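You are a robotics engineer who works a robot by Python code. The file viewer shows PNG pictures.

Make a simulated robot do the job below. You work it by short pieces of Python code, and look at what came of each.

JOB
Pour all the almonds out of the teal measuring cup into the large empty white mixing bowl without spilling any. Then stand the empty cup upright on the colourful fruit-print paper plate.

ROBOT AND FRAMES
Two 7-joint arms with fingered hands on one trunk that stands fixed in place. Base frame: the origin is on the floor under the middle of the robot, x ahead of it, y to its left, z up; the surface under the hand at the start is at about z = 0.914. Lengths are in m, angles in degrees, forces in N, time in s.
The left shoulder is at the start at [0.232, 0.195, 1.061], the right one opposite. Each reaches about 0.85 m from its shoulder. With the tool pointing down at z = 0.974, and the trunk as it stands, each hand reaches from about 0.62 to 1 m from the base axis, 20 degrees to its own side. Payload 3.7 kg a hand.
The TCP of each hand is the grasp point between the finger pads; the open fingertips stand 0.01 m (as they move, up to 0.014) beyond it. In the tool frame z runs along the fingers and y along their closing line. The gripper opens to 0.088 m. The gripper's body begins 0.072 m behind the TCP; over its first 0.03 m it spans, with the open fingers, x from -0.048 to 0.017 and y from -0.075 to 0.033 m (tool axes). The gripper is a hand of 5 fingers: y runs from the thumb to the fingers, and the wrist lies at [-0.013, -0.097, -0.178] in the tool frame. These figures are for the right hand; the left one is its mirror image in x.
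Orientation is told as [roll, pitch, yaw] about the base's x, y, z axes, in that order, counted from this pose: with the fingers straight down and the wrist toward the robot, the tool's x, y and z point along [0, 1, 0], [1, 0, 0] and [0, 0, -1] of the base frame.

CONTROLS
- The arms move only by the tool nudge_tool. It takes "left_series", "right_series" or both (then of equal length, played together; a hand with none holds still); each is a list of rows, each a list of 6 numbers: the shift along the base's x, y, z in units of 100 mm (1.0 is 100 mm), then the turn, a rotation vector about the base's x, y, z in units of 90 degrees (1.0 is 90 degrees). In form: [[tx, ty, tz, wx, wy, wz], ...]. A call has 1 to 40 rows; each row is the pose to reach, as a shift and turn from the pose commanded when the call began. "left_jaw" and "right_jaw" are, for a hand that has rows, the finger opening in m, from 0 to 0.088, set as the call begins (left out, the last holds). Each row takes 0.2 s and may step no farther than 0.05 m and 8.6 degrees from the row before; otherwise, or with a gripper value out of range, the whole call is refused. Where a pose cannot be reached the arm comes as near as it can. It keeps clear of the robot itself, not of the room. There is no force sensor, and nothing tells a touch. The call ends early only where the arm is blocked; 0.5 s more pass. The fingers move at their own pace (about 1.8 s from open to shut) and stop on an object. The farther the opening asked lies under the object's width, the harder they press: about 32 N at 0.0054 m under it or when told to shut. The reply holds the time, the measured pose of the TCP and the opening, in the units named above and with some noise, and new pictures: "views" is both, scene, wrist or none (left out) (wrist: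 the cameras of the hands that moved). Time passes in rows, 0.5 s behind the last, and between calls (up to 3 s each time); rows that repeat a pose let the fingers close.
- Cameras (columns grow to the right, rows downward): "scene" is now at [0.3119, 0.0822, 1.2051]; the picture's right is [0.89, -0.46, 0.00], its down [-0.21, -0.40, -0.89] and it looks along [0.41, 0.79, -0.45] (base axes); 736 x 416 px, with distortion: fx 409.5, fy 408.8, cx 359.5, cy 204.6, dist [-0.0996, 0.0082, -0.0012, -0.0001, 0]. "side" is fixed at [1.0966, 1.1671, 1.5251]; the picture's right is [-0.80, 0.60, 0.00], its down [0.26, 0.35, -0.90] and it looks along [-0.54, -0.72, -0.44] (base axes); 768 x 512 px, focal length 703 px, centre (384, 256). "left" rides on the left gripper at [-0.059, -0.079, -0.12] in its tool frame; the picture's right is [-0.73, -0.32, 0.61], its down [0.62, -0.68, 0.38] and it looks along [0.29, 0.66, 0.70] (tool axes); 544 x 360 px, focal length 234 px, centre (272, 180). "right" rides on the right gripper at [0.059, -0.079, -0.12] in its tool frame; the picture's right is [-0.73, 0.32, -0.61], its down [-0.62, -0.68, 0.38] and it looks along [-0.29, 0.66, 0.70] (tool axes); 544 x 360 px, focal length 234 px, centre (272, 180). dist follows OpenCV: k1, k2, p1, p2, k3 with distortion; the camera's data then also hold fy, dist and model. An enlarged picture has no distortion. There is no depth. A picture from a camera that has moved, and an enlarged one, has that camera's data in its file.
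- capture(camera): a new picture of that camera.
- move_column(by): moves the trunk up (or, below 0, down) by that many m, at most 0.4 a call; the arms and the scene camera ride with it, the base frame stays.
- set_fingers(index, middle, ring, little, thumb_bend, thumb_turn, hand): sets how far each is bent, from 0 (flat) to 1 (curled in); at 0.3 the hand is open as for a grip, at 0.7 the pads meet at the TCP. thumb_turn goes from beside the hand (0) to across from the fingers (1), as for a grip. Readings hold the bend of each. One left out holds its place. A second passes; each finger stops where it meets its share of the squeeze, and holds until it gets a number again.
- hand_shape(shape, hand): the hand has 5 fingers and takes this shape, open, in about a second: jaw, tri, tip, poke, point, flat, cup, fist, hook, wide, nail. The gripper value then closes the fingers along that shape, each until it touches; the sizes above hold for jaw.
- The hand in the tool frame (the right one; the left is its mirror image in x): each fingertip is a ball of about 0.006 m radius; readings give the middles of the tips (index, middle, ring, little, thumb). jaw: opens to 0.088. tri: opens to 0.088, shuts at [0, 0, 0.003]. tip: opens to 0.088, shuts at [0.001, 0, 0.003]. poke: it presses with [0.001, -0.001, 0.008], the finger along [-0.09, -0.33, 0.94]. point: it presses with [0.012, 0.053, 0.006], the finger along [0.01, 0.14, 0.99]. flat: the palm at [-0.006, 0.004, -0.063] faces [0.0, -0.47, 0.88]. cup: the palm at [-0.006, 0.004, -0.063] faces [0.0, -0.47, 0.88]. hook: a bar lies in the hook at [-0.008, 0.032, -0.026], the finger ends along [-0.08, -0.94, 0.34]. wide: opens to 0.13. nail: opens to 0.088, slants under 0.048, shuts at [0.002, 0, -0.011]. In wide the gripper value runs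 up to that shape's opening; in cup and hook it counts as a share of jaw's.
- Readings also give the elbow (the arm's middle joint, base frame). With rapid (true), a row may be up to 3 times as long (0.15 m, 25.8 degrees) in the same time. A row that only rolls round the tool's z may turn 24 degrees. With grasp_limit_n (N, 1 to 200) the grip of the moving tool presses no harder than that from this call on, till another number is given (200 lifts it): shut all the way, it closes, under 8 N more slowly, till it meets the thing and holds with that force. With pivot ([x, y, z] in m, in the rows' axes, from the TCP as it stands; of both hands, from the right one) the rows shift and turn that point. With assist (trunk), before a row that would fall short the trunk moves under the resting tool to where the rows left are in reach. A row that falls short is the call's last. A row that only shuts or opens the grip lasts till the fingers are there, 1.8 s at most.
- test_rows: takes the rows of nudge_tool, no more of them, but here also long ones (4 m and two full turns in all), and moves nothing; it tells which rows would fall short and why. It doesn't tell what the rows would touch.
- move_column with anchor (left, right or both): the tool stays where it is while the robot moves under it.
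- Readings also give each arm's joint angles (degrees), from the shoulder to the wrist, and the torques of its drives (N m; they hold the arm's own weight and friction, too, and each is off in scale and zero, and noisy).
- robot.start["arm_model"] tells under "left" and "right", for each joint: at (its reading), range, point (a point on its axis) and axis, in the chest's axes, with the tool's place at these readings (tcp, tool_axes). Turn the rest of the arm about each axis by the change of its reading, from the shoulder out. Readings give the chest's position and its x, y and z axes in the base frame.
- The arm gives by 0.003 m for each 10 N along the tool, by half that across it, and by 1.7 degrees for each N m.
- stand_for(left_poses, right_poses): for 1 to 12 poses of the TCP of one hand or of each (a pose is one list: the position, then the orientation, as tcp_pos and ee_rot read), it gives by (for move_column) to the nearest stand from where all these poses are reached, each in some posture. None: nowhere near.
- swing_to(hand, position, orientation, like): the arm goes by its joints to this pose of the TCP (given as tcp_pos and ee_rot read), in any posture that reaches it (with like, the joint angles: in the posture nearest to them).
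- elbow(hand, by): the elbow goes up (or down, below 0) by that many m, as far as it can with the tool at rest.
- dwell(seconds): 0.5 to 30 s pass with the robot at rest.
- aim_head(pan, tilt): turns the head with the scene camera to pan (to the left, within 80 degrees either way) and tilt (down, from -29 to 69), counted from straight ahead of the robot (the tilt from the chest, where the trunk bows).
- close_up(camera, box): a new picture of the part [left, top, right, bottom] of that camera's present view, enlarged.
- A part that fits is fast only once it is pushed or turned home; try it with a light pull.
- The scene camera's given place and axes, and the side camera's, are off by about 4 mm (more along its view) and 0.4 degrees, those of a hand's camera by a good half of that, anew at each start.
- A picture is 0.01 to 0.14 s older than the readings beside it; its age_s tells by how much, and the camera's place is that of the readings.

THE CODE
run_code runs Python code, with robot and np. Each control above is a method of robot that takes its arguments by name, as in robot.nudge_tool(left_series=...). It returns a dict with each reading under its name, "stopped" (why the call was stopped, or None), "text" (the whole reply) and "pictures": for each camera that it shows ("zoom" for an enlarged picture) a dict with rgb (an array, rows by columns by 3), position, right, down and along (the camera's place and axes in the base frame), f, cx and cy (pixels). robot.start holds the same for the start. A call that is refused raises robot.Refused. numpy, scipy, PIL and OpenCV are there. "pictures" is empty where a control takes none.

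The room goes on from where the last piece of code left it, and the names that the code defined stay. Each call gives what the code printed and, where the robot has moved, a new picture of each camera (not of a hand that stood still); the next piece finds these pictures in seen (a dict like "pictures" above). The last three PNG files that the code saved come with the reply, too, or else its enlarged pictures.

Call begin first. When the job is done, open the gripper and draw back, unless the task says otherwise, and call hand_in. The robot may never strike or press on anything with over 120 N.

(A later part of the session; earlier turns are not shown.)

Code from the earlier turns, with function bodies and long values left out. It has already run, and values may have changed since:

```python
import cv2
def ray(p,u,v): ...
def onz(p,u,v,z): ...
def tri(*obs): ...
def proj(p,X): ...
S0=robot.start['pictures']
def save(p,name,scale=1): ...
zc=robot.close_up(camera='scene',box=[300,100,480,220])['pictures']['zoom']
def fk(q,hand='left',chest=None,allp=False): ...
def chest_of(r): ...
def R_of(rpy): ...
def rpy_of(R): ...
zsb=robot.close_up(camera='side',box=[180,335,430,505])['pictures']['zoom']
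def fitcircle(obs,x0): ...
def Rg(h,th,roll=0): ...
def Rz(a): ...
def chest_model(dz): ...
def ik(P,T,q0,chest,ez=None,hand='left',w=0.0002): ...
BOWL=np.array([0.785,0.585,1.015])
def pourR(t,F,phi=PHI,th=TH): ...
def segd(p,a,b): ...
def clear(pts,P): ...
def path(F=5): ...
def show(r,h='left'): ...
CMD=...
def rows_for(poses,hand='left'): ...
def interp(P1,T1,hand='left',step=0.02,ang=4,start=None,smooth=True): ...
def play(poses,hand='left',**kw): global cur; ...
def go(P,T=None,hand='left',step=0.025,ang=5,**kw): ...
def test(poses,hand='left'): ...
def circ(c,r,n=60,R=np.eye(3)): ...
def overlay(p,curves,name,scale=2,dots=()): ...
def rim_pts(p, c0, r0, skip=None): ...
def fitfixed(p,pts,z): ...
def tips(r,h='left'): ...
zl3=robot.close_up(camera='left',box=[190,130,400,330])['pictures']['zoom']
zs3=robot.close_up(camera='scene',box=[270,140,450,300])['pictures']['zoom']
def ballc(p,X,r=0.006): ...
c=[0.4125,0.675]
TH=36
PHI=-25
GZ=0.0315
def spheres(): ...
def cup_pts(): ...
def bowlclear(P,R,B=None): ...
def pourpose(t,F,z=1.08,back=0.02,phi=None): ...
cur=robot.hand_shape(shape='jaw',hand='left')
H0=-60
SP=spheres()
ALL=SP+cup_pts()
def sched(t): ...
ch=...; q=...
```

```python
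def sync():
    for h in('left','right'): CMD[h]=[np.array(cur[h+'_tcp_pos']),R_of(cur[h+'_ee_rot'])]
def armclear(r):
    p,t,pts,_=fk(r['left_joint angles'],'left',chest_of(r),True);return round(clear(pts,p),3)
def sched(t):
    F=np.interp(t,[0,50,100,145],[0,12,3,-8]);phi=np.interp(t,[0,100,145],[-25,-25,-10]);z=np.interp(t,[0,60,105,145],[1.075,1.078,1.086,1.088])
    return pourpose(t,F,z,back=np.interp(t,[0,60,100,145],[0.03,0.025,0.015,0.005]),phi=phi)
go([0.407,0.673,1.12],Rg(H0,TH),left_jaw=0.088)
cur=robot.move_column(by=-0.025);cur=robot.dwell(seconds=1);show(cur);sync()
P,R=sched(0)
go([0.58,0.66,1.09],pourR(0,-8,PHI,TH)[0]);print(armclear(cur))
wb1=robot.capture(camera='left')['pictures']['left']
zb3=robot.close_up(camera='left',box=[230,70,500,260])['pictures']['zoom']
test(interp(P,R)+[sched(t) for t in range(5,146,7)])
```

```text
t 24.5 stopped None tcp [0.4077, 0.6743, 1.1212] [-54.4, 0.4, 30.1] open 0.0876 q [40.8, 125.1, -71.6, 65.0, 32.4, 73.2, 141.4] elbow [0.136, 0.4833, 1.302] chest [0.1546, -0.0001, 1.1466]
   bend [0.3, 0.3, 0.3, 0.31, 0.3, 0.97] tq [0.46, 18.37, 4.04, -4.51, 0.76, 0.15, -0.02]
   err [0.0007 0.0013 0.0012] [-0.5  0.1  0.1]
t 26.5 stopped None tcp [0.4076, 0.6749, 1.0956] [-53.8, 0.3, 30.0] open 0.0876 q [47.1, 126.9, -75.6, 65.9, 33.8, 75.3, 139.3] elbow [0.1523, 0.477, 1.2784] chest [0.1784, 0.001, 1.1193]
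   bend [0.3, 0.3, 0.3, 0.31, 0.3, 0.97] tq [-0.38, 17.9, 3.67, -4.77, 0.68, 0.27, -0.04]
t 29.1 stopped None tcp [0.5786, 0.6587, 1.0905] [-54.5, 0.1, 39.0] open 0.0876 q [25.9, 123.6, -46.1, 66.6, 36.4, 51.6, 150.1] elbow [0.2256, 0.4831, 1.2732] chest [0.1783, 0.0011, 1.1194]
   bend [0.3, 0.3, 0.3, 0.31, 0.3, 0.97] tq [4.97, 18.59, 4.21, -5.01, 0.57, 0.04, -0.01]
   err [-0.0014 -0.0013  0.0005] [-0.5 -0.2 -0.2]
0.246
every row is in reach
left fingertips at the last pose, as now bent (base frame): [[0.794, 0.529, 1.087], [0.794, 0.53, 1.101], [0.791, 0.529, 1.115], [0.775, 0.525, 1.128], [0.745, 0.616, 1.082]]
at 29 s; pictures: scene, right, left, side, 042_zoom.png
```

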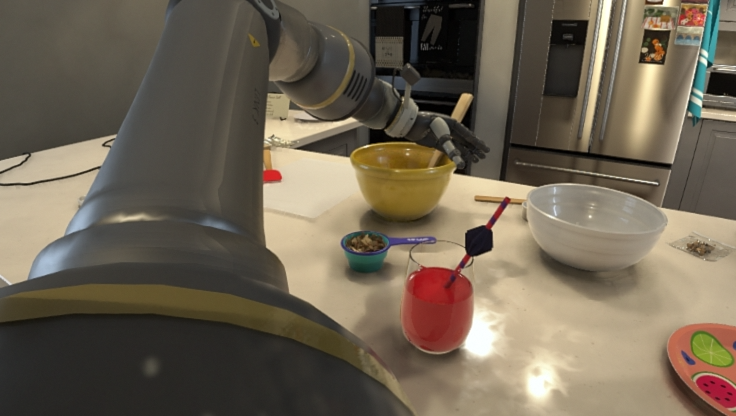

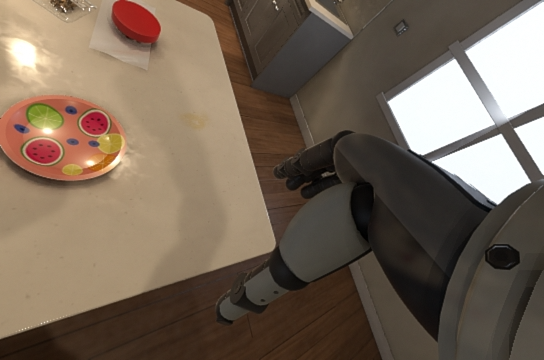

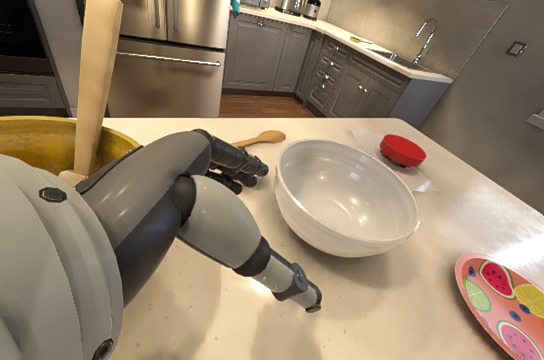

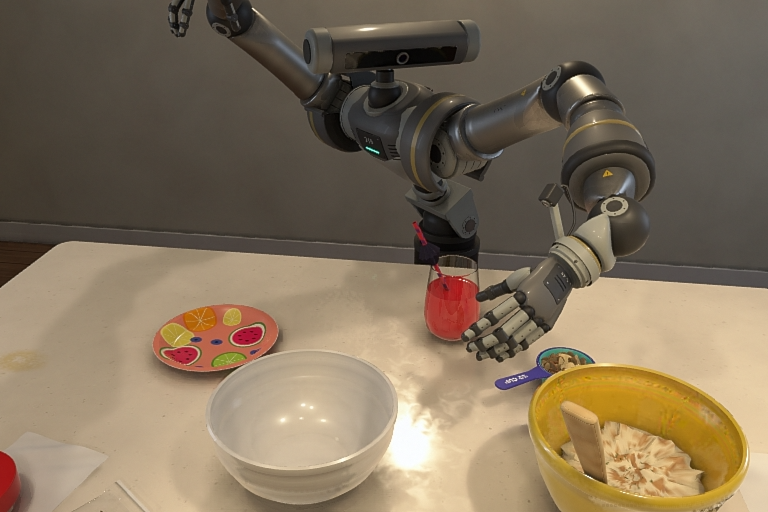

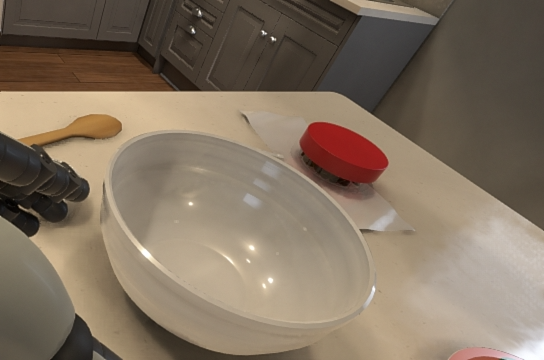

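```python
pb3=[(105,185),(120,148),(175,130),(250,148),(320,190),(365,245),(374,295),(335,321),(270,320),(190,288),(125,232)]
for z in (1.005,1.01,1.015): print(z,fitfixed(zb3,pb3,z))
P,R=sched(0)
go(P,R);print(armclear(cur))
zb4=robot.close_up(camera='left',box=[140,80,500,320])['pictures']['zoom']
overlay(zb4,[circ([0.782,0.587,1.01],0.11)],'o1.png')
overlay(zb3,[circ([0.782,0.587,1.01],0.11)],'o2.png')
```

```text
1.005 (array([0.7901, 0.5912, 0.1104]), np.float64(0.001127899289093289))
1.01 (array([0.7825, 0.5929, 0.1077]), np.float64(0.0011003752340569778))
1.015 (array([0.7748, 0.5946, 0.105 ]), np.float64(0.0010728429703691202))
t 31.7 stopped None tcp [0.7585, 0.6481, 1.0735] [-54.3, 0.0, 46.8] open 0.0876 q [-21.9, 128.2, -10.3, 38.7, 43.4, 44.1, 165.9] elbow [0.3737, 0.4595, 1.2155] chest [0.1784, 0.0011, 1.1193]
   bend [0.3, 0.3, 0.3, 0.31, 0.3, 0.97] tq [13.52, 10.23, 2.12, -5.67, 0.53, -0.16, -0.09]
   err [-0.0001 -0.0017 -0.0015] [-0.2 -0.2 -0.4]
0.15
at 32 s; pictures: scene, left, side, o1.png, o2.png
```

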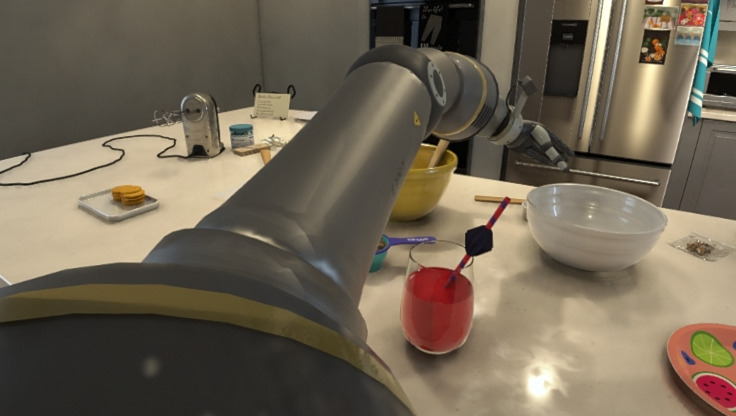

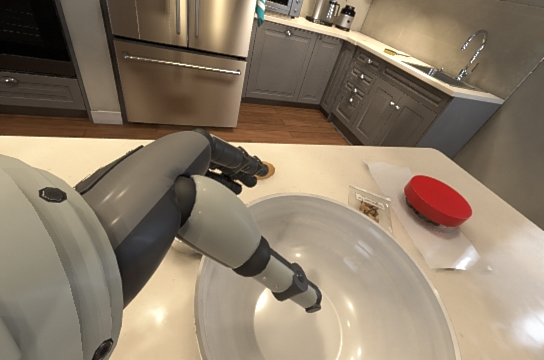

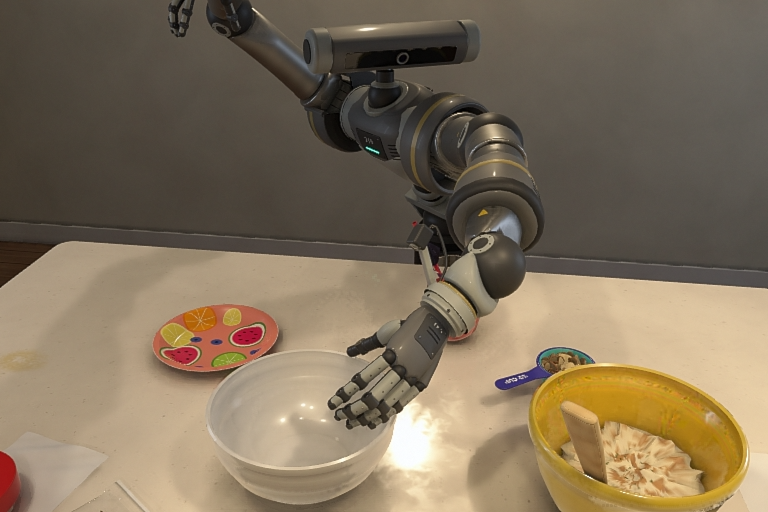

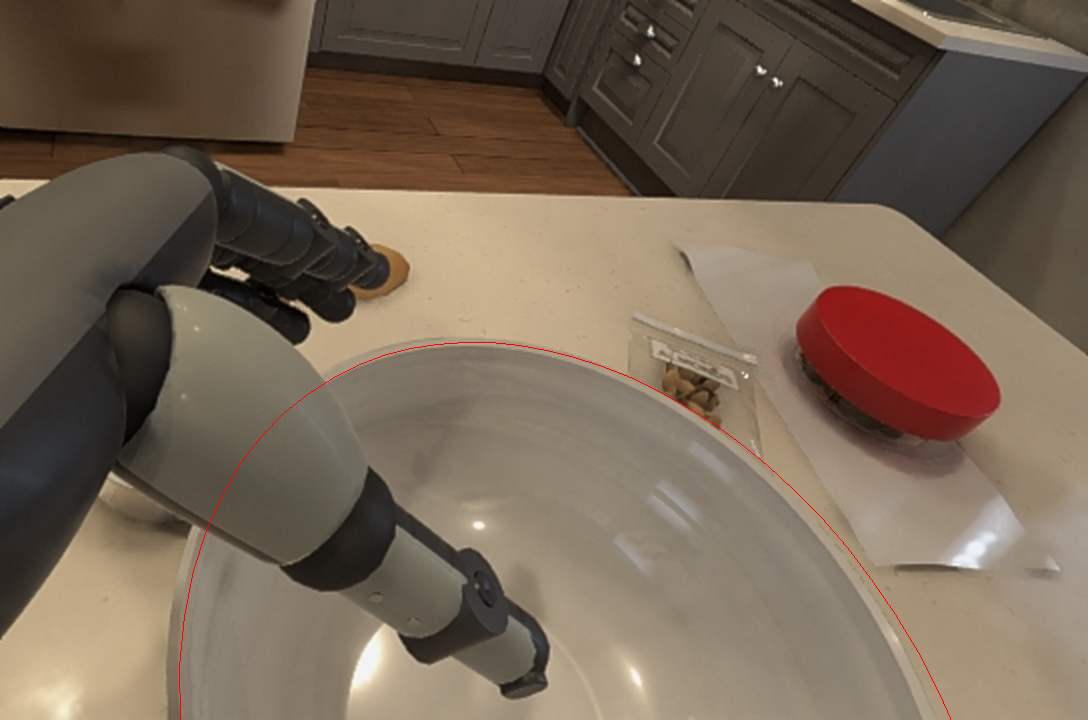

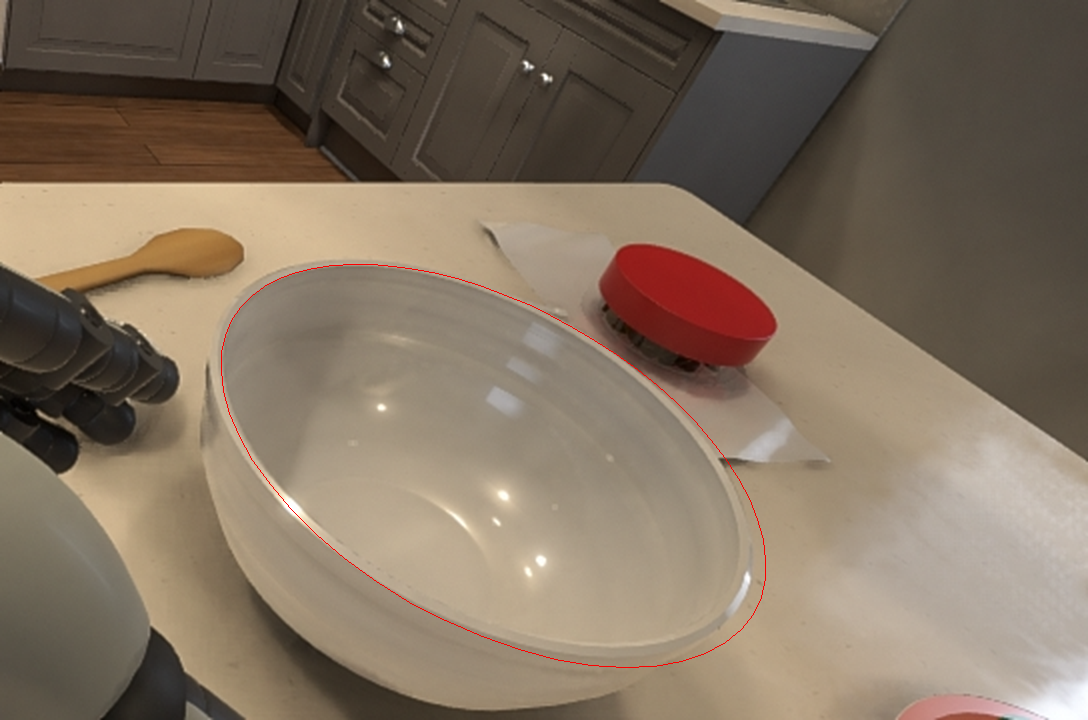

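```python
BOWL=np.array([0.782,0.591,1.011])
cur=robot.aim_head(pan=50,tilt=20)
cur=robot.elbow(hand='left',by=0.03);show(cur)
go(*sched(0))
t0=0
for t1 in (30,60,90,110,130,145):
    play([sched(t) for t in np.arange(t0+5,t1+1,5)]);c=armclear(cur);print(t1,'straw clr',c);t0=t1
    if c<0.095: break
```

```text
t 33.5 stopped None tcp [0.7584, 0.6479, 1.074] [-54.3, 0.0, 46.8] open 0.0876 q [-21.8, 128.2, -10.3, 38.8, 43.4, 44.0, 165.8] elbow [0.3693, 0.4586, 1.2145] chest [0.1783, 0.001, 1.1194]
   bend [0.3, 0.3, 0.3, 0.31, 0.3, 0.97] tq [12.9, 10.22, 2.09, -5.9, 0.5, -0.07, -0.04]
t 34.1 stopped None tcp [0.7557, 0.6533, 1.0753] [-54.3, 0.0, 46.8] open 0.0876 q [-22.6, 127.8, -10.3, 37.1, 43.3, 45.3, 166.3] elbow [0.3727, 0.4602, 1.2093] chest [0.1783, 0.0009, 1.1194]
   bend [0.3, 0.3, 0.3, 0.31, 0.3, 0.97] tq [12.43, 9.92, 2.26, -6.24, 0.54, 0.0, 0.0]
   err [ 0.0001 -0.0025  0.0003] [-0.2 -0.2 -0.4]
t 35.7 stopped None tcp [0.7679, 0.6561, 1.0745] [-26.8, -12.3, 32.6] open 0.0876 q [-27.2, 133.6, -13.1, 29.0, 34.7, 45.6, 151.7] elbow [0.4017, 0.4413, 1.206] chest [0.1785, 0.001, 1.1193]
   bend [0.3, 0.3, 0.3, 0.31, 0.3, 0.97] tq [14.39, 8.78, 0.91, -6.28, 0.37, -0.32, -0.03]
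   err [-0.0012 -0.0018 -0.002 ] [-0.3 -0.3 -0.4]
30 straw clr 0.127
t 37.3 stopped None tcp [0.7882, 0.6456, 1.0767] [3.3, -21.4, 6.7] open 0.0876 q [-22.2, 135.6, -8.2, 38.0, 28.1, 34.3, 119.1] elbow [0.4002, 0.4288, 1.2313] chest [0.1783, 0.0011, 1.1194]
   bend [0.3, 0.3, 0.3, 0.31, 0.3, 0.97] tq [15.17, 9.11, 2.19, -5.89, 0.46, -0.39, -0.02]
   err [ 0.0002 -0.0005 -0.0013] [-0.2  0.  -0.3]
60 straw clr 0.139
t 39.0 stopped None tcp [0.7935, 0.616, 1.0828] [35.8, -25.0, -25.3] open 0.0876 q [-11.1, 123.7, 10.2, 59.3, 18.8, 16.3, 73.0] elbow [0.3403, 0.4704, 1.2358] chest [0.1783, 0.0009, 1.1194]
   bend [0.3, 0.3, 0.3, 0.31, 0.3, 0.97] tq [13.44, 11.54, 5.5, -4.05, 0.19, -0.24, -0.01]
   err [-0.001  -0.0017 -0.0005] [-0.2  0.1 -0.3]
90 straw clr 0.153
t 40.2 stopped None tcp [0.7877, 0.5988, 1.0863] [57.0, -20.1, -42.7] open 0.0876 q [-10.2, 111.3, 25.2, 70.2, 7.9, 9.6, 48.0] elbow [0.302, 0.5015, 1.1925] chest [0.1783, 0.0011, 1.1194]
   bend [0.3, 0.3, 0.3, 0.31, 0.3, 0.97] tq [11.38, 12.04, 7.24, -2.49, 0.21, 0.01, 0.04]
   err [-0.0003 -0.0007  0.    ] [-0.1  0.4  0. ]
110 straw clr 0.144
t 41.6 stopped None tcp [0.7755, 0.5856, 1.0863] [76.8, -11.3, -55.6] open 0.0876 q [-29.1, 99.4, 54.4, 77.4, 5.3, 9.4, 16.8] elbow [0.2729, 0.5164, 1.1349] chest [0.1783, 0.001, 1.1194]
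   bend [0.3, 0.3, 0.3, 0.31, 0.3, 0.97] tq [10.17, 8.66, 7.62, -0.71, 0.14, 0.15, 0.05]
   err [-0.0006  0.0003 -0.001 ] [0.  0.2 0. ]
130 straw clr 0.111
t 42.6 stopped None tcp [0.7652, 0.5762, 1.0882] [90.8, -5.8, -61.2] open 0.0876 q [-56.9, 95.7, 82.3, 80.0, 35.2, 14.9, -30.0] elbow [0.2604, 0.5219, 1.1084] chest [0.1783, 0.0009, 1.1194]
   bend [0.3, 0.3, 0.3, 0.31, 0.3, 0.97] tq [9.74, 0.5, 7.58, -0.09, 0.17, 0.51, 0.02]
   err [-0.0001 -0.0023  0.0002] [-0.4  0.5  0.1]
145 straw clr 0.092
at 43 s; pictures: scene, left, side
```

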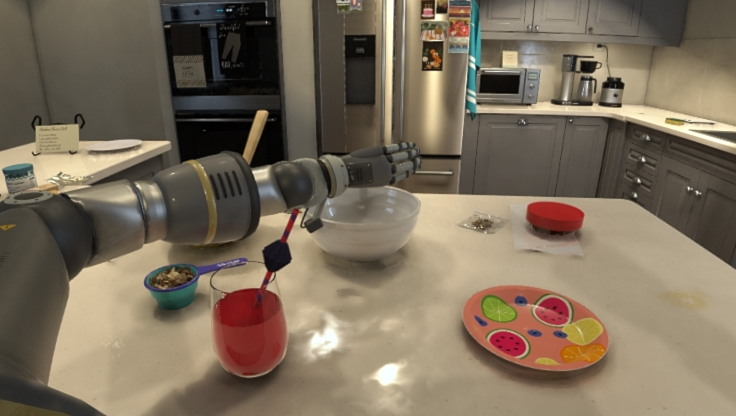

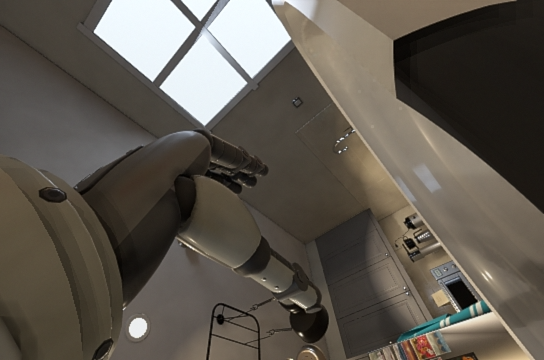

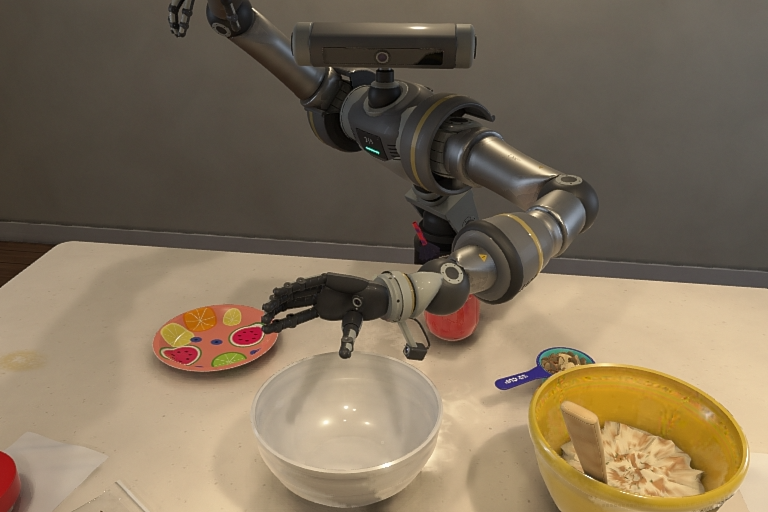

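```python
print('cam',seen['left']['position'],'tips',tips(cur))
for t in (60,90,100,110,120,130,145):
    P,R=sched(t);print(t,P,'cam',P+R@np.array([-0.059,-0.079,-0.12]),'thumb',P+R@np.array([0,-0.05,0]),bowlclear(P,R))
zA=robot.close_up(camera='side',box=[230,250,530,510])['pictures']['zoom']
zB=robot.close_up(camera='scene',box=[200,130,450,290])['pictures']['zoom']
overlay(zA,[circ([0.782,0.591,1.011],0.109)],'o1.png',scale=1)
overlay(zB,[circ([0.782,0.591,1.011],0.109)],'o2.png',scale=1)
```

```text
cam [0.6241 0.5824 1.0189] tips [[0.7914 0.5341 1.0881]
 [0.7913 0.5347 1.1027]
 [0.7889 0.5337 1.1163]
 [0.7721 0.5298 1.1292]
 [0.742  0.6203 1.0831]]
60 [0.788  0.6461 1.078 ] cam [0.6808 0.5664 1.1572] thumb [0.7418 0.6405 1.0597] [(0.035, 'handle'), (0.043, 'base'), (0.055, 'tip')]
90 [0.7945 0.6177 1.0833] cam [0.6556 0.5522 1.1065] thumb [0.7535 0.6369 1.0622] [(0.03, 'handle'), (0.061, 'base'), (0.064, 'tip')]
100 [0.7918 0.6083 1.0851] cam [0.6472 0.5517 1.0874] thumb [0.7542 0.6338 1.0643] [(0.03, 'handle'), (0.062, 'cam'), (0.068, 'tip')]
110 [0.788  0.5995 1.0863] cam [0.6395 0.556  1.0729] thumb [0.7536 0.6314 1.0689] [(0.025, 'handle'), (0.053, 'cam'), (0.072, 'tip')]
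120 [0.7826 0.5917 1.0868] cam [0.6329 0.5625 1.0574] thumb [0.7517 0.6286 1.0731] [(0.022, 'handle'), (0.045, 'cam'), (0.069, 'stalk')]
130 [0.7761 0.5853 1.0873] cam [0.6283 0.5708 1.0417] thumb [0.7485 0.6258 1.0773] [(0.022, 'handle'), (0.038, 'cam'), (0.059, 'stalk')]
145 [0.7653 0.5785 1.088 ] cam [0.6266 0.5852 1.0185] thumb [0.7414 0.6221 1.083 ] [(0.028, 'handle'), (0.033, 'cam'), (0.044, 'palm')]
at 43 s; pictures: o1.png, o2.png
```

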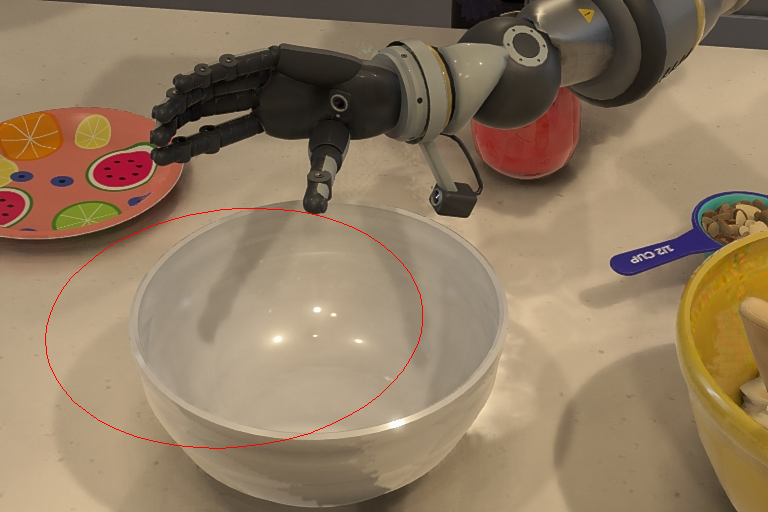

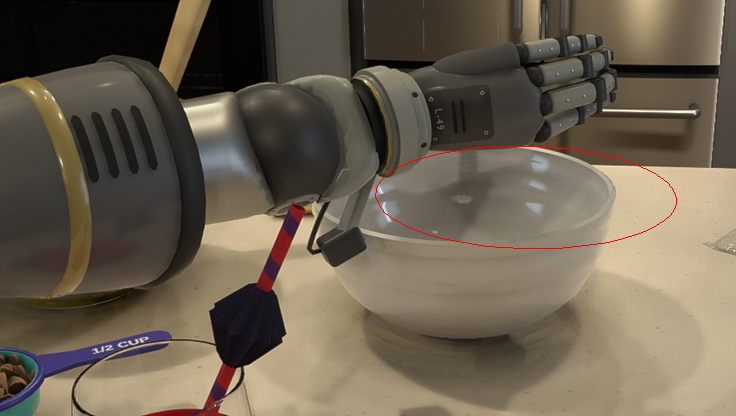

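```python
import os
print(sorted(os.listdir('.'))[-25:])
pA=[(129,325),(160,262),(230,214),(330,201),(420,219),(485,262),(507,315),(480,378),(410,422),(310,439),(220,424),(155,382)]
new=fitfixed(zA,pA,1.0165);old=fitfixed(zsb,[(85,245),(130,143),(250,67),(400,42),(540,66),(635,130),(663,210),(610,315),(500,380),(345,407),(200,383),(110,315)],1.0165)
print(new,old,new[0]-old[0])
sideNow=seen['side']
d=cv2.absdiff(S0['side']['rgb'],sideNow['rgb']);save(np.clip(d.astype(int)*3,0,255).astype(np.uint8),'diff.png')
```

```text
['.link', '.mark', '.new', '.shown', 'now.json', 'o1.png', 'o2.png', 'o3.png', 'pics', 'printed.txt']
(array([0.7427, 0.6204, 0.1086]), np.float64(0.0008973781128850644)) (array([0.7809, 0.5851, 0.1099]), np.float64(0.0004408308536983409)) [-0.0382  0.0353 -0.0013]
at 43 s; pictures: diff.png
```

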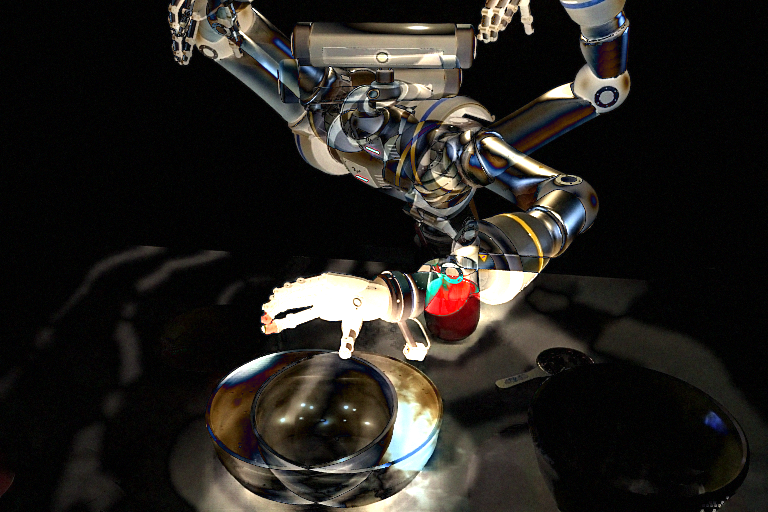

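```python
print(sorted(os.listdir('pics'))[-25:])
```

```text
['044_side.png', '046_zoom.json', '046_zoom.png', '047_left.json', '047_left.png', '047_right.json', '047_right.png', '047_scene.json', '047_scene.png', '047_side.json', '047_side.png', '048_scene.json', '048_scene.png', '057_left.json', '057_left.png', '057_right.json', '057_right.png', '057_scene.json', '057_scene.png', '057_side.json', '057_side.png', '058_zoom.json', '058_zoom.png', '059_zoom.json', '059_zoom.png']
at 43 s; pictures: none, as the robot has not moved
```

View /workdir/runs/start0/pics/048_scene.png

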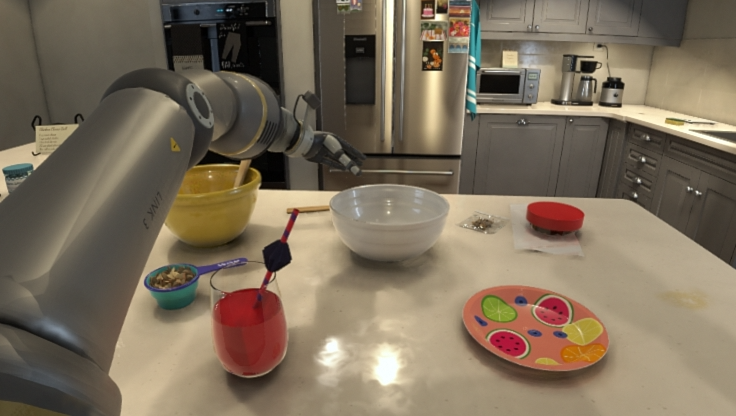

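```python
go(CMD['left'][0]+[0,0.01,0.05]);print(armclear(cur))
cur=robot.elbow(hand='left',by=0.08);show(cur);print(armclear(cur))
BOWL=np.array([0.782-0.038,0.591+0.035,1.011])
def up(pr,dz): return pr[0]+[0,0,dz],pr[1]
go(*up(sched(145),0.05));print(armclear(cur))
```

```text
t 43.8 stopped None tcp [0.7647, 0.588, 1.1372] [90.8, -5.7, -61.2] open 0.0876 q [-42.8, 97.1, 72.9, 76.7, 12.1, 14.7, -5.5] elbow [0.2603, 0.521, 1.1252] chest [0.1743, -0.0004, 1.1239]
   bend [0.3, 0.3, 0.3, 0.31, 0.3, 0.97] tq [9.12, 4.89, 8.0, 0.05, 0.34, 0.15, -0.02]
   err [-0.0006 -0.0005 -0.0008] [-0.3  0.5  0.1]
0.12
t 45.9 stopped None tcp [0.7675, 0.5872, 1.1359] [90.8, -5.7, -61.2] open 0.0876 q [-19.2, 106.5, 28.4, 72.7, 59.7, 23.7, -40.4] elbow [0.2711, 0.5118, 1.1945] chest [0.1578, -0.0002, 1.1429]
   bend [0.3, 0.3, 0.3, 0.31, 0.3, 0.97] tq [11.02, 10.89, 6.88, -1.57, 0.22, 0.52, 0.06]
0.141
t 46.9 stopped None tcp [0.7268, 0.6125, 1.1361] [90.8, -5.7, -61.3] open 0.0876 q [-3.7, 100.1, 17.1, 75.2, 45.1, 23.8, -30.1] elbow [0.2328, 0.5177, 1.18] chest [0.1572, -0.0015, 1.1423]
   bend [0.3, 0.3, 0.3, 0.31, 0.3, 0.97] tq [8.27, 15.33, 7.79, -1.22, 0.43, 0.47, -0.02]
   err [-0.0005 -0.001  -0.0019] [-0.3  0.5 -0. ]
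0.146
at 47 s; pictures: scene, left, side
```

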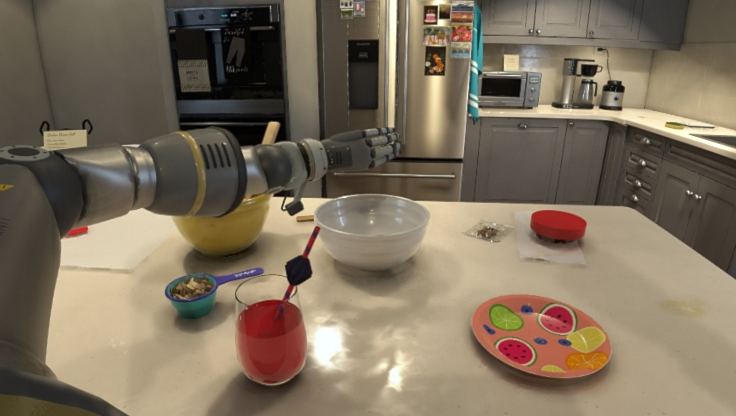

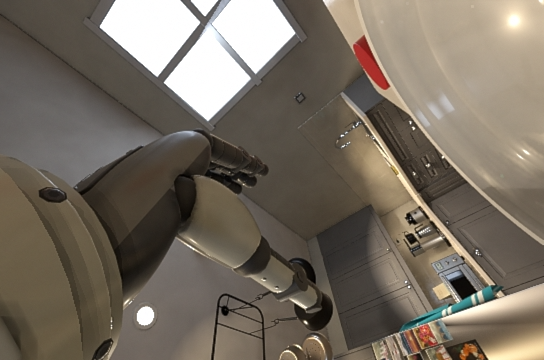

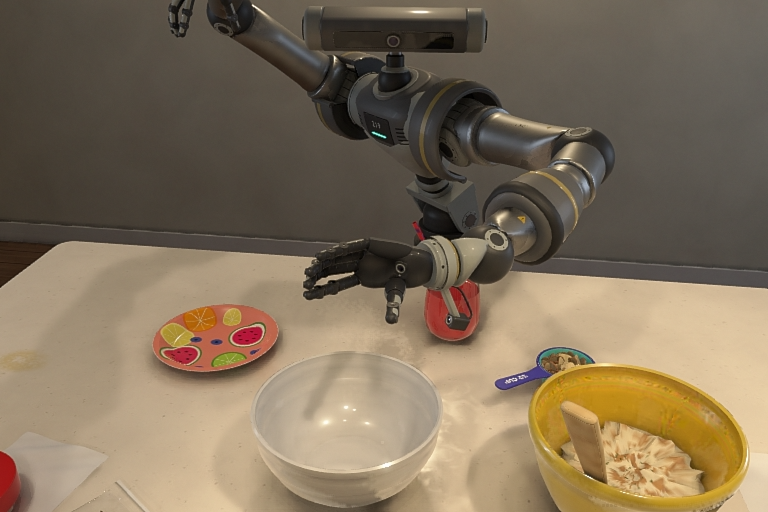

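```python
def strip(ims,name,box=None,cols=3,scale=1):
    ims=[im[box[1]:box[3],box[0]:box[2]] if box else im for im in ims]
    while len(ims)%cols: ims.append(np.zeros_like(ims[0]))
    save(np.vstack([np.hstack(ims[i:i+cols]) for i in range(0,len(ims),cols)]),name,scale)
ims=[];t0=145
for t1 in (125,105,85,60,30,0):
    play([up(sched(t),0.05) for t in np.arange(t0-5,t1-1,-5)]);c=armclear(cur);print(t1,'straw clr',c);t0=t1
    ims.append(robot.capture(camera='side')['pictures']['side']['rgb'])
    if c<0.10: break
strip(ims,'s.png',box=[200,140,620,512])
```

```text
t 48.3 stopped None tcp [0.7409, 0.6219, 1.1371] [71.9, -13.5, -53.0] open 0.0876 q [-1.7, 113.0, 5.0, 70.6, 48.6, 21.0, -2.3] elbow [0.2635, 0.5007, 1.2412] chest [0.1574, -0.0017, 1.1423]
   bend [0.3, 0.3, 0.3, 0.31, 0.3, 0.97] tq [10.52, 14.11, 6.78, -2.67, 0.33, 0.29, -0.02]
   err [-0.0006 -0.0014  0.0001] [-0.1  0.3 -0. ]
125 straw clr 0.179
t 49.5 stopped None tcp [0.7522, 0.6393, 1.1352] [52.1, -22.6, -38.8] open 0.0876 q [-8.0, 125.3, -4.6, 61.6, 54.8, 24.7, 28.2] elbow [0.3012, 0.4686, 1.2792] chest [0.1575, -0.0016, 1.1422]
   bend [0.3, 0.3, 0.3, 0.31, 0.3, 0.97] tq [12.04, 13.56, 4.54, -4.68, 0.43, 0.26, 0.03]
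   err [ 0.0001  0.0005 -0.0008] [-0.2  0.  -0.2]
105 straw clr 0.19
t 50.7 stopped None tcp [0.7575, 0.6564, 1.1334] [29.8, -24.7, -20.4] open 0.0876 q [-19.4, 136.2, -17.7, 46.3, 55.3, 35.0, 68.7] elbow [0.3586, 0.4334, 1.2817] chest [0.1573, -0.0015, 1.1423]
   bend [0.3, 0.3, 0.3, 0.31, 0.3, 0.97] tq [13.18, 10.72, 1.64, -6.13, 0.39, 0.04, 0.01]
   err [ 0.0004 -0.0012  0.001 ] [-0.5  0.4 -0.5]
85 straw clr 0.191
t 52.1 stopped None tcp [0.7501, 0.6811, 1.1288] [3.2, -21.3, 7.1] open 0.0876 q [-39.5, 135.9, -27.8, 14.5, 52.7, 51.5, 122.4] elbow [0.3944, 0.44, 1.2103] chest [0.1573, -0.0019, 1.1423]
   bend [0.3, 0.3, 0.3, 0.31, 0.3, 0.97] tq [15.28, 6.43, 0.44, -5.89, 0.54, -0.28, -0.02]
   err [0.0001 0.     0.0008] [-0.3  0.1  0.1]
60 straw clr 0.133
!! OFF time_s: 53.1
left_tcp_pos: [0.7395, 0.686, 1.1283]
left_ee_rot: [-7.0, -19.1, 18.7]
left_opening: 0.0876
left_shape: jaw
left_bend: [0.3, 0.3, 0.3, 0.31, 0.3, 0.97]
left_fingertips: [[-0.0051, 0.0493, 0.0026], [0.0094, 0.0502, 0.003], [0.023, 0.0512, 0.0006], [0.0366, 0.0479, -0.0158], [0.0, -0.0501, 0.0009]]
left_joint angles: [-41.0, 134.4, -24.7, 11.2, 46.4, 52.8, 138.2]
left_joint torques: [14.13, 6.1, 0.3, -6.08, 0.49, -0.48, -0.05]
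left_elbow: [0.3891, 0.4396, 1.2041]
left hand out of reach, approached as far as the arm can: row 3 (row 3: the arm is stretched; short by 0.003 m and 5.0 degrees)
right_tcp_pos: [0.5978, 0.0069, 1.3432]
right_ee_rot: [0.0, -0.1, 0.1]
right_opening: 0.0874
right_shape: jaw
right_bend: [0.3, 0.3, 0.3, 0.3, 0.3, 0.97]
right_fingertips: [[0.0045, 0.0494, 0.0022], [-0.0094, 0.0499, 0.0026], [-0.0239, 0.0501, -0.0004], [-0.0357, 0.0479, -0.0163], [0.0009, -0.0495, 0.0011]]
right_joint angles: [149.5, 13.3, -66.2, 77.0, -97.8, 111.9, -118.4]
right_joint torques: [13.05, 1.1, 4.96, -2.38, -0.42, -0.35, 0.06]
right_elbow: [0.4392, -0.2429, 1.3349]
left joints allow a turn about the tool's z of: [0.0, -30.0]
trunk travel left (down, up): [-0.158, 0.257]
chest position: [0.1562, -0.0004, 1.1441]
chest axes: [[0.9075, 0.0, -0.4201], [0.0, 1.0, 0.0], [0.4201, 0.0, 0.9075]]
head pan, tilt: [50.0, 20.0]
t 53.1 stopped None tcp [0.7395, 0.686, 1.1283] [-7.0, -19.1, 18.7] open 0.0876 q [-41.0, 134.4, -24.7, 11.2, 46.4, 52.8, 138.2] elbow [0.3891, 0.4396, 1.2041] chest [0.1562, -0.0004, 1.1441]
   bend [0.3, 0.3, 0.3, 0.31, 0.3, 0.97] tq [14.13, 6.1, 0.3, -6.08, 0.49, -0.48, -0.05]
Traceback (most recent call last):
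  File "code25", line 8, in <module>
    play([up(sched(t),0.05) for t in np.arange(t0-5,t1-1,-5)]);c=armclear(cur);print(t1,'straw clr',c);t0=t1
    ~~~~^^^^^^^^^^^^^^^^^^^^^^^^^^^^^^^^^^^^^^^^^^^^^^^^^^^^^^
  File "code13", line 26, in play
    raise RuntimeError('move fell short')
RuntimeError: move fell short
at 53 s; pictures: scene, left, side
```

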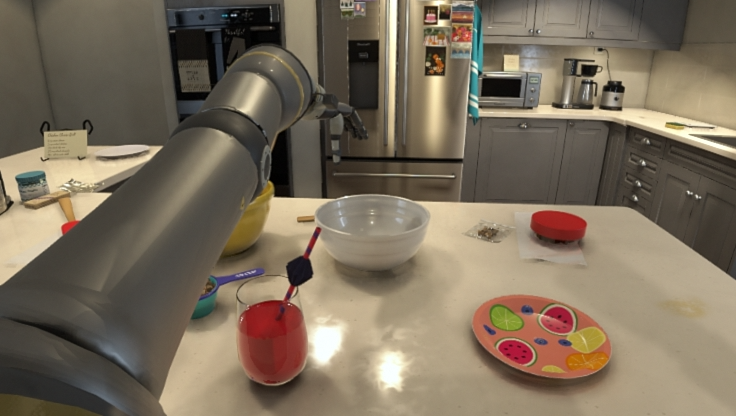

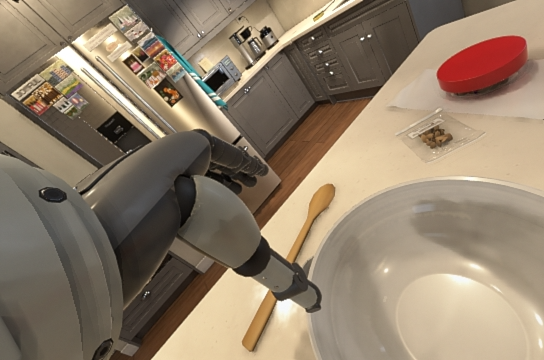

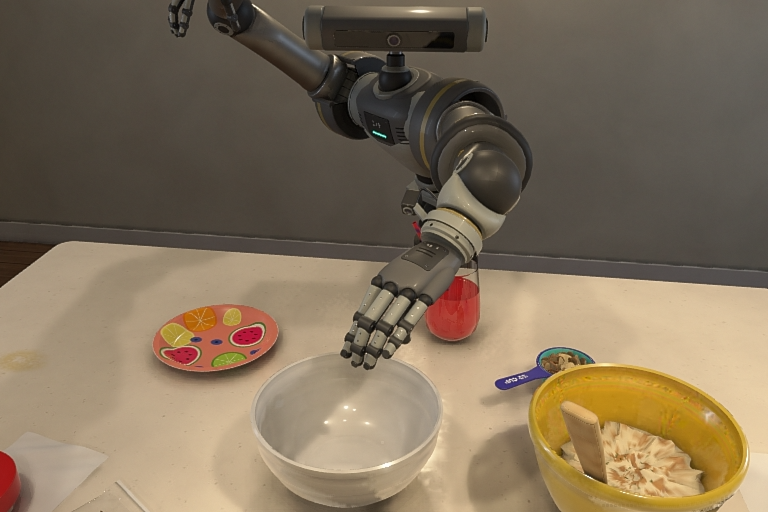

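```python
go([0.62,0.66,1.11],Rg(-45,45));print(armclear(cur))
cur=robot.move_column(by=-0.025);cur=robot.dwell(seconds=1);show(cur);sync()
zy=robot.close_up(camera='side',box=[500,340,768,512])['pictures']['zoom']
ch=chest_of(cur)
for h,th in [(-15,55),(-25,55),(-35,55),(-35,45),(-25,65)]:
    for P in ([0.612,0.661,1.0],[0.66,0.648,1.0]):
        q,e,er,pts=ik(np.array(P),Rg(h,th),cur['left_joint angles'],ch,ez=1.25);print(h,th,q.round(0),round(e,4),round(er,1),pts[3].round(2),pts[5].round(2),round(clear(pts,P),3))
```

```text
t 56.2 stopped None tcp [0.6211, 0.6583, 1.1091] [-45.3, -0.2, 45.0] open 0.0876 q [-0.4, 132.8, -40.2, 64.2, 49.8, 44.2, 148.6] elbow [0.2797, 0.4513, 1.3243] chest [0.1519, 0.0006, 1.1476]
   bend [0.3, 0.3, 0.3, 0.31, 0.3, 0.97] tq [9.1, 15.58, 2.05, -5.76, 0.45, 0.01, -0.06]
   err [ 0.0011 -0.0017 -0.0009] [-0.1 -0.4 -0. ]
0.254
t 58.2 stopped None tcp [0.6209, 0.659, 1.0825] [-45.0, 0.1, 44.9] open 0.0876 q [15.7, 129.6, -40.3, 68.1, 36.6, 40.7, 153.2] elbow [0.2631, 0.4627, 1.2945] chest [0.1791, 0.0, 1.1178]
   bend [0.3, 0.3, 0.3, 0.31, 0.3, 0.97] tq [7.97, 17.09, 3.09, -5.42, 0.47, 0.06, -0.05]
-15 55 [ 34. 119. -33.  91.  77. -24. 106.] 0.0 0.0 [0.21 0.5  1.25] [0.48 0.6  1.14] 0.145
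-15 55 [  2. 141. -34.  86.  43.   1. 170.] 0.0001 0.1 [0.33 0.42 1.31] [0.53 0.58 1.14] 0.138
-25 55 [ 17. 131. -39.  87.  21.   7. 171.] 0.0001 0.2 [0.26 0.46 1.3 ] [0.47 0.62 1.14] 0.161
-25 55 [  5. 134. -32.  82.  29.   8. 171.] 0.0001 0.1 [0.31 0.44 1.3 ] [0.52 0.61 1.14] 0.159
-35 55 [ 21. 125. -38.  81.   9.  16. 171.] 0.0001 0.1 [0.25 0.48 1.28] [0.46 0.65 1.14] 0.178
-35 55 [  8. 128. -28.  76.  15.  16. 171.] 0.0001 0.1 [0.29 0.47 1.28] [0.51 0.63 1.14] 0.172
-35 45 [ 28. 120. -41.  81.  24.  18. 156.] 0.0 0.0 [0.22 0.49 1.25] [0.45 0.66 1.12] 0.176
-35 45 [ 13. 121. -28.  76.  29.  16. 157.] 0.0 0.0 [0.27 0.49 1.25] [0.49 0.65 1.12] 0.164
-25 65 [  6. 141. -41.  85.  27.  11. 171.] 0.0001 0.1 [0.32 0.42 1.32] [0.49 0.61 1.16] 0.168
-25 65 [ -4. 145. -38.  79.  37.  14. 171.] 0.0001 0.1 [0.36 0.4  1.31] [0.54 0.6  1.16] 0.146
at 58 s; pictures: scene, right, left, side, 077_zoom.png
```

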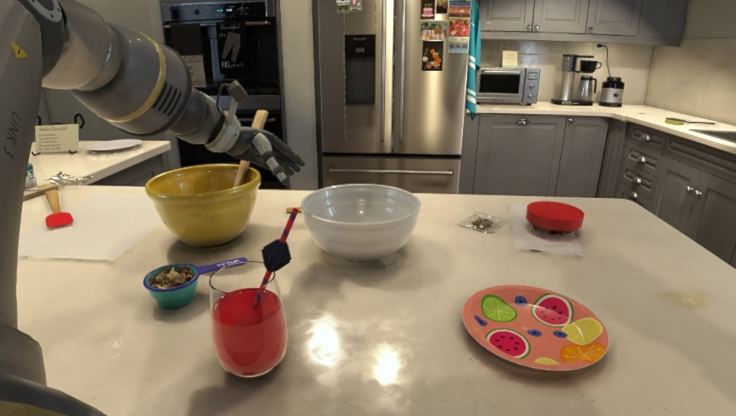

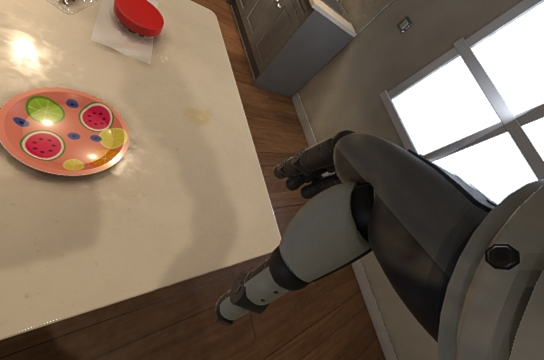

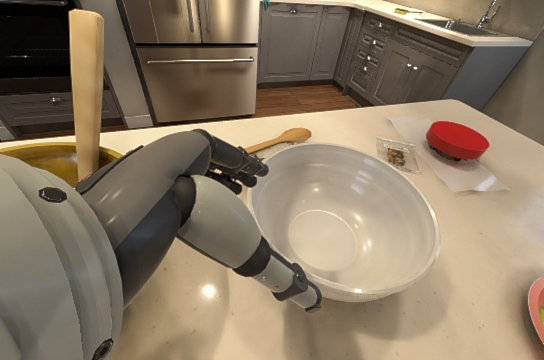

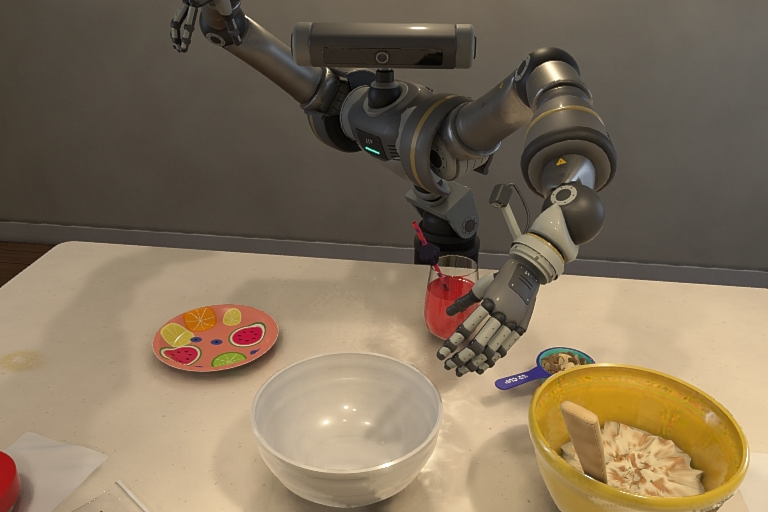

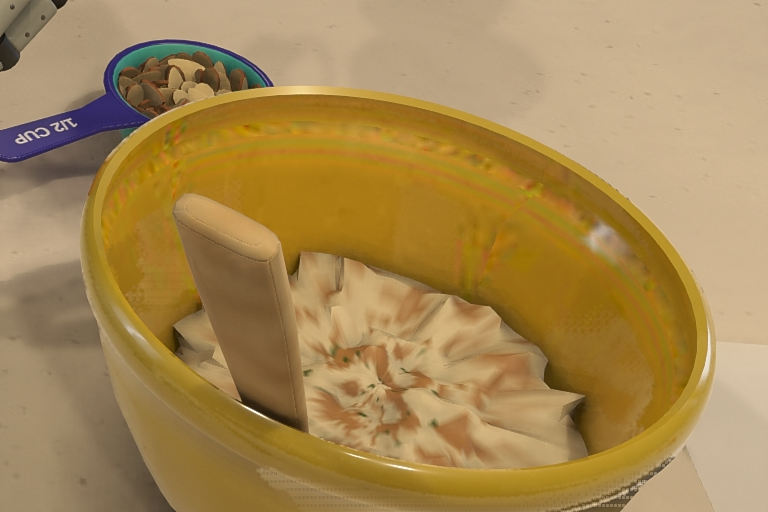

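```python
yel=fitcircle([(zy,[(80,240),(125,138),(200,98),(300,86),(450,108),(600,178),(690,270),(714,350),(680,435)]),(zs3,[(378,78),(410,50),(500,37),(600,48),(650,78)])],[0.55,0.87,1.035,0.12]);print('yellow',yel)
zb5=robot.close_up(camera='left',box=[220,120,470,320])['pictures']['zoom']
overlay(zb5,[circ(BOWL,0.108)],'o1.png')
Y=yel[0]
for P in ([0.619,0.677,1.0],[0.66,0.66,1.0]):
    R=Rg(-30,45)
    print(sorted([(round(float(np.hypot(np.hypot(*((P+R@np.array(X))[:2]-Y[:2]))-Y[3],max(0,(P+R@np.array(X))[2]-Y[2]))-r),3),n) for X,r,n in SP])[:4])
```

```text
yellow (array([0.5447, 0.8572, 1.0481, 0.1093]), np.float64(0.005738499337996722))
[(0.002, 'knuck'), (0.007, 'fing'), (0.016, 'knuck'), (0.02, 'palm')]
[(0.031, 'knuck'), (0.039, 'palm'), (0.043, 'fing'), (0.047, 'knuck')]
at 58 s; pictures: o1.png
```

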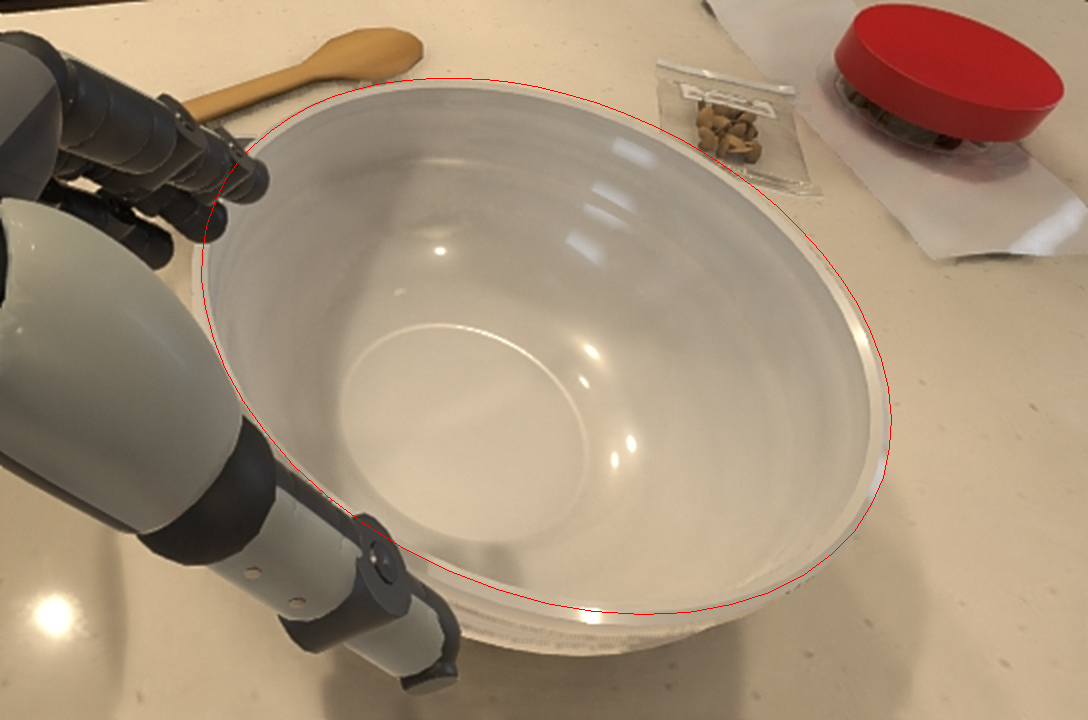

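```python
Rp=Rg(-30,45);u=np.array([np.cos(np.radians(-10)),np.sin(np.radians(-10)),0])
go([0.61,0.645,1.08],Rp,left_jaw=0.012);cur=robot.dwell(seconds=1.0)
idx=np.array(cur['left_fingertips'][0]);print(cur['left_fingertips'])
B1=np.array([0.743,0.627,0.999])
Ps=B1-u*0.132-Rp@idx;print(Ps)
print(sorted([(round(float(np.hypot(np.hypot(*((Ps+Rp@np.array(X))[:2]-Y[:2]))-Y[3]-0.008,max(0,(Ps+Rp@np.array(X))[2]-Y[2]))-r),3),n) for X,r,n in SP])[:4])
go([Ps[0],Ps[1],1.05]);go(Ps,step=0.012);print(armclear(cur))
zz=robot.close_up(camera='side',box=[330,250,630,450])
```

```text
t 59.7 stopped None tcp [0.609, 0.6453, 1.08] [-45.3, -0.1, 59.7] open 0.0153 q [24.5, 135.8, -44.5, 86.5, 43.0, 19.5, 154.0] elbow [0.2379, 0.4424, 1.33] chest [0.1788, 0.0, 1.1178]
   bend [0.63, 0.63, 0.63, 0.62, 0.63, 1.0] tq [5.8, 14.92, 3.51, -5.46, 0.17, 0.09, -0.03]
   err [-0.001   0.0003  0.    ] [-0.1 -0.3 -0.3]
[[-0.005, 0.0118, 0.003], [0.0094, 0.0119, 0.0033], [0.0227, 0.0117, -0.0006], [0.0361, 0.0145, -0.0097], [-0.0002, -0.0131, 0.002]]
[0.6022 0.6425 0.9976]
[(0.026, 'fing'), (0.027, 'knuck'), (0.038, 'knuck'), (0.04, 'fing')]
t 61.5 stopped None tcp [0.6027, 0.6414, 1.0514] [-45.4, 0.0, 59.5] open 0.0124 q [27.8, 131.6, -44.7, 89.2, 42.6, 15.2, 149.4] elbow [0.2248, 0.4567, 1.3146] chest [0.1787, -0.0001, 1.1179]
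   bend [0.65, 0.65, 0.65, 0.64, 0.64, 1.0] tq [5.24, 15.44, 4.35, -4.84, 0.17, 0.0, -0.03]
   err [ 0.0005 -0.0011  0.0014] [-0.2 -0.3 -0.5]
t 63.1 stopped None tcp [0.6039, 0.6426, 0.9984] [-45.2, 0.0, 59.8] open 0.0124 q [31.2, 122.9, -44.3, 90.1, 41.4, 9.0, 142.8] elbow [0.2132, 0.4871, 1.2733] chest [0.1787, 0.0, 1.1179]
   bend [0.65, 0.65, 0.65, 0.64, 0.64, 1.0] tq [5.83, 16.59, 5.31, -4.08, 0.11, 0.1, -0.06]
   err [0.0017 0.0001 0.0008] [-0.1 -0.2 -0.2]
0.151
at 63 s; pictures: scene, left, side, 084_zoom.png
```

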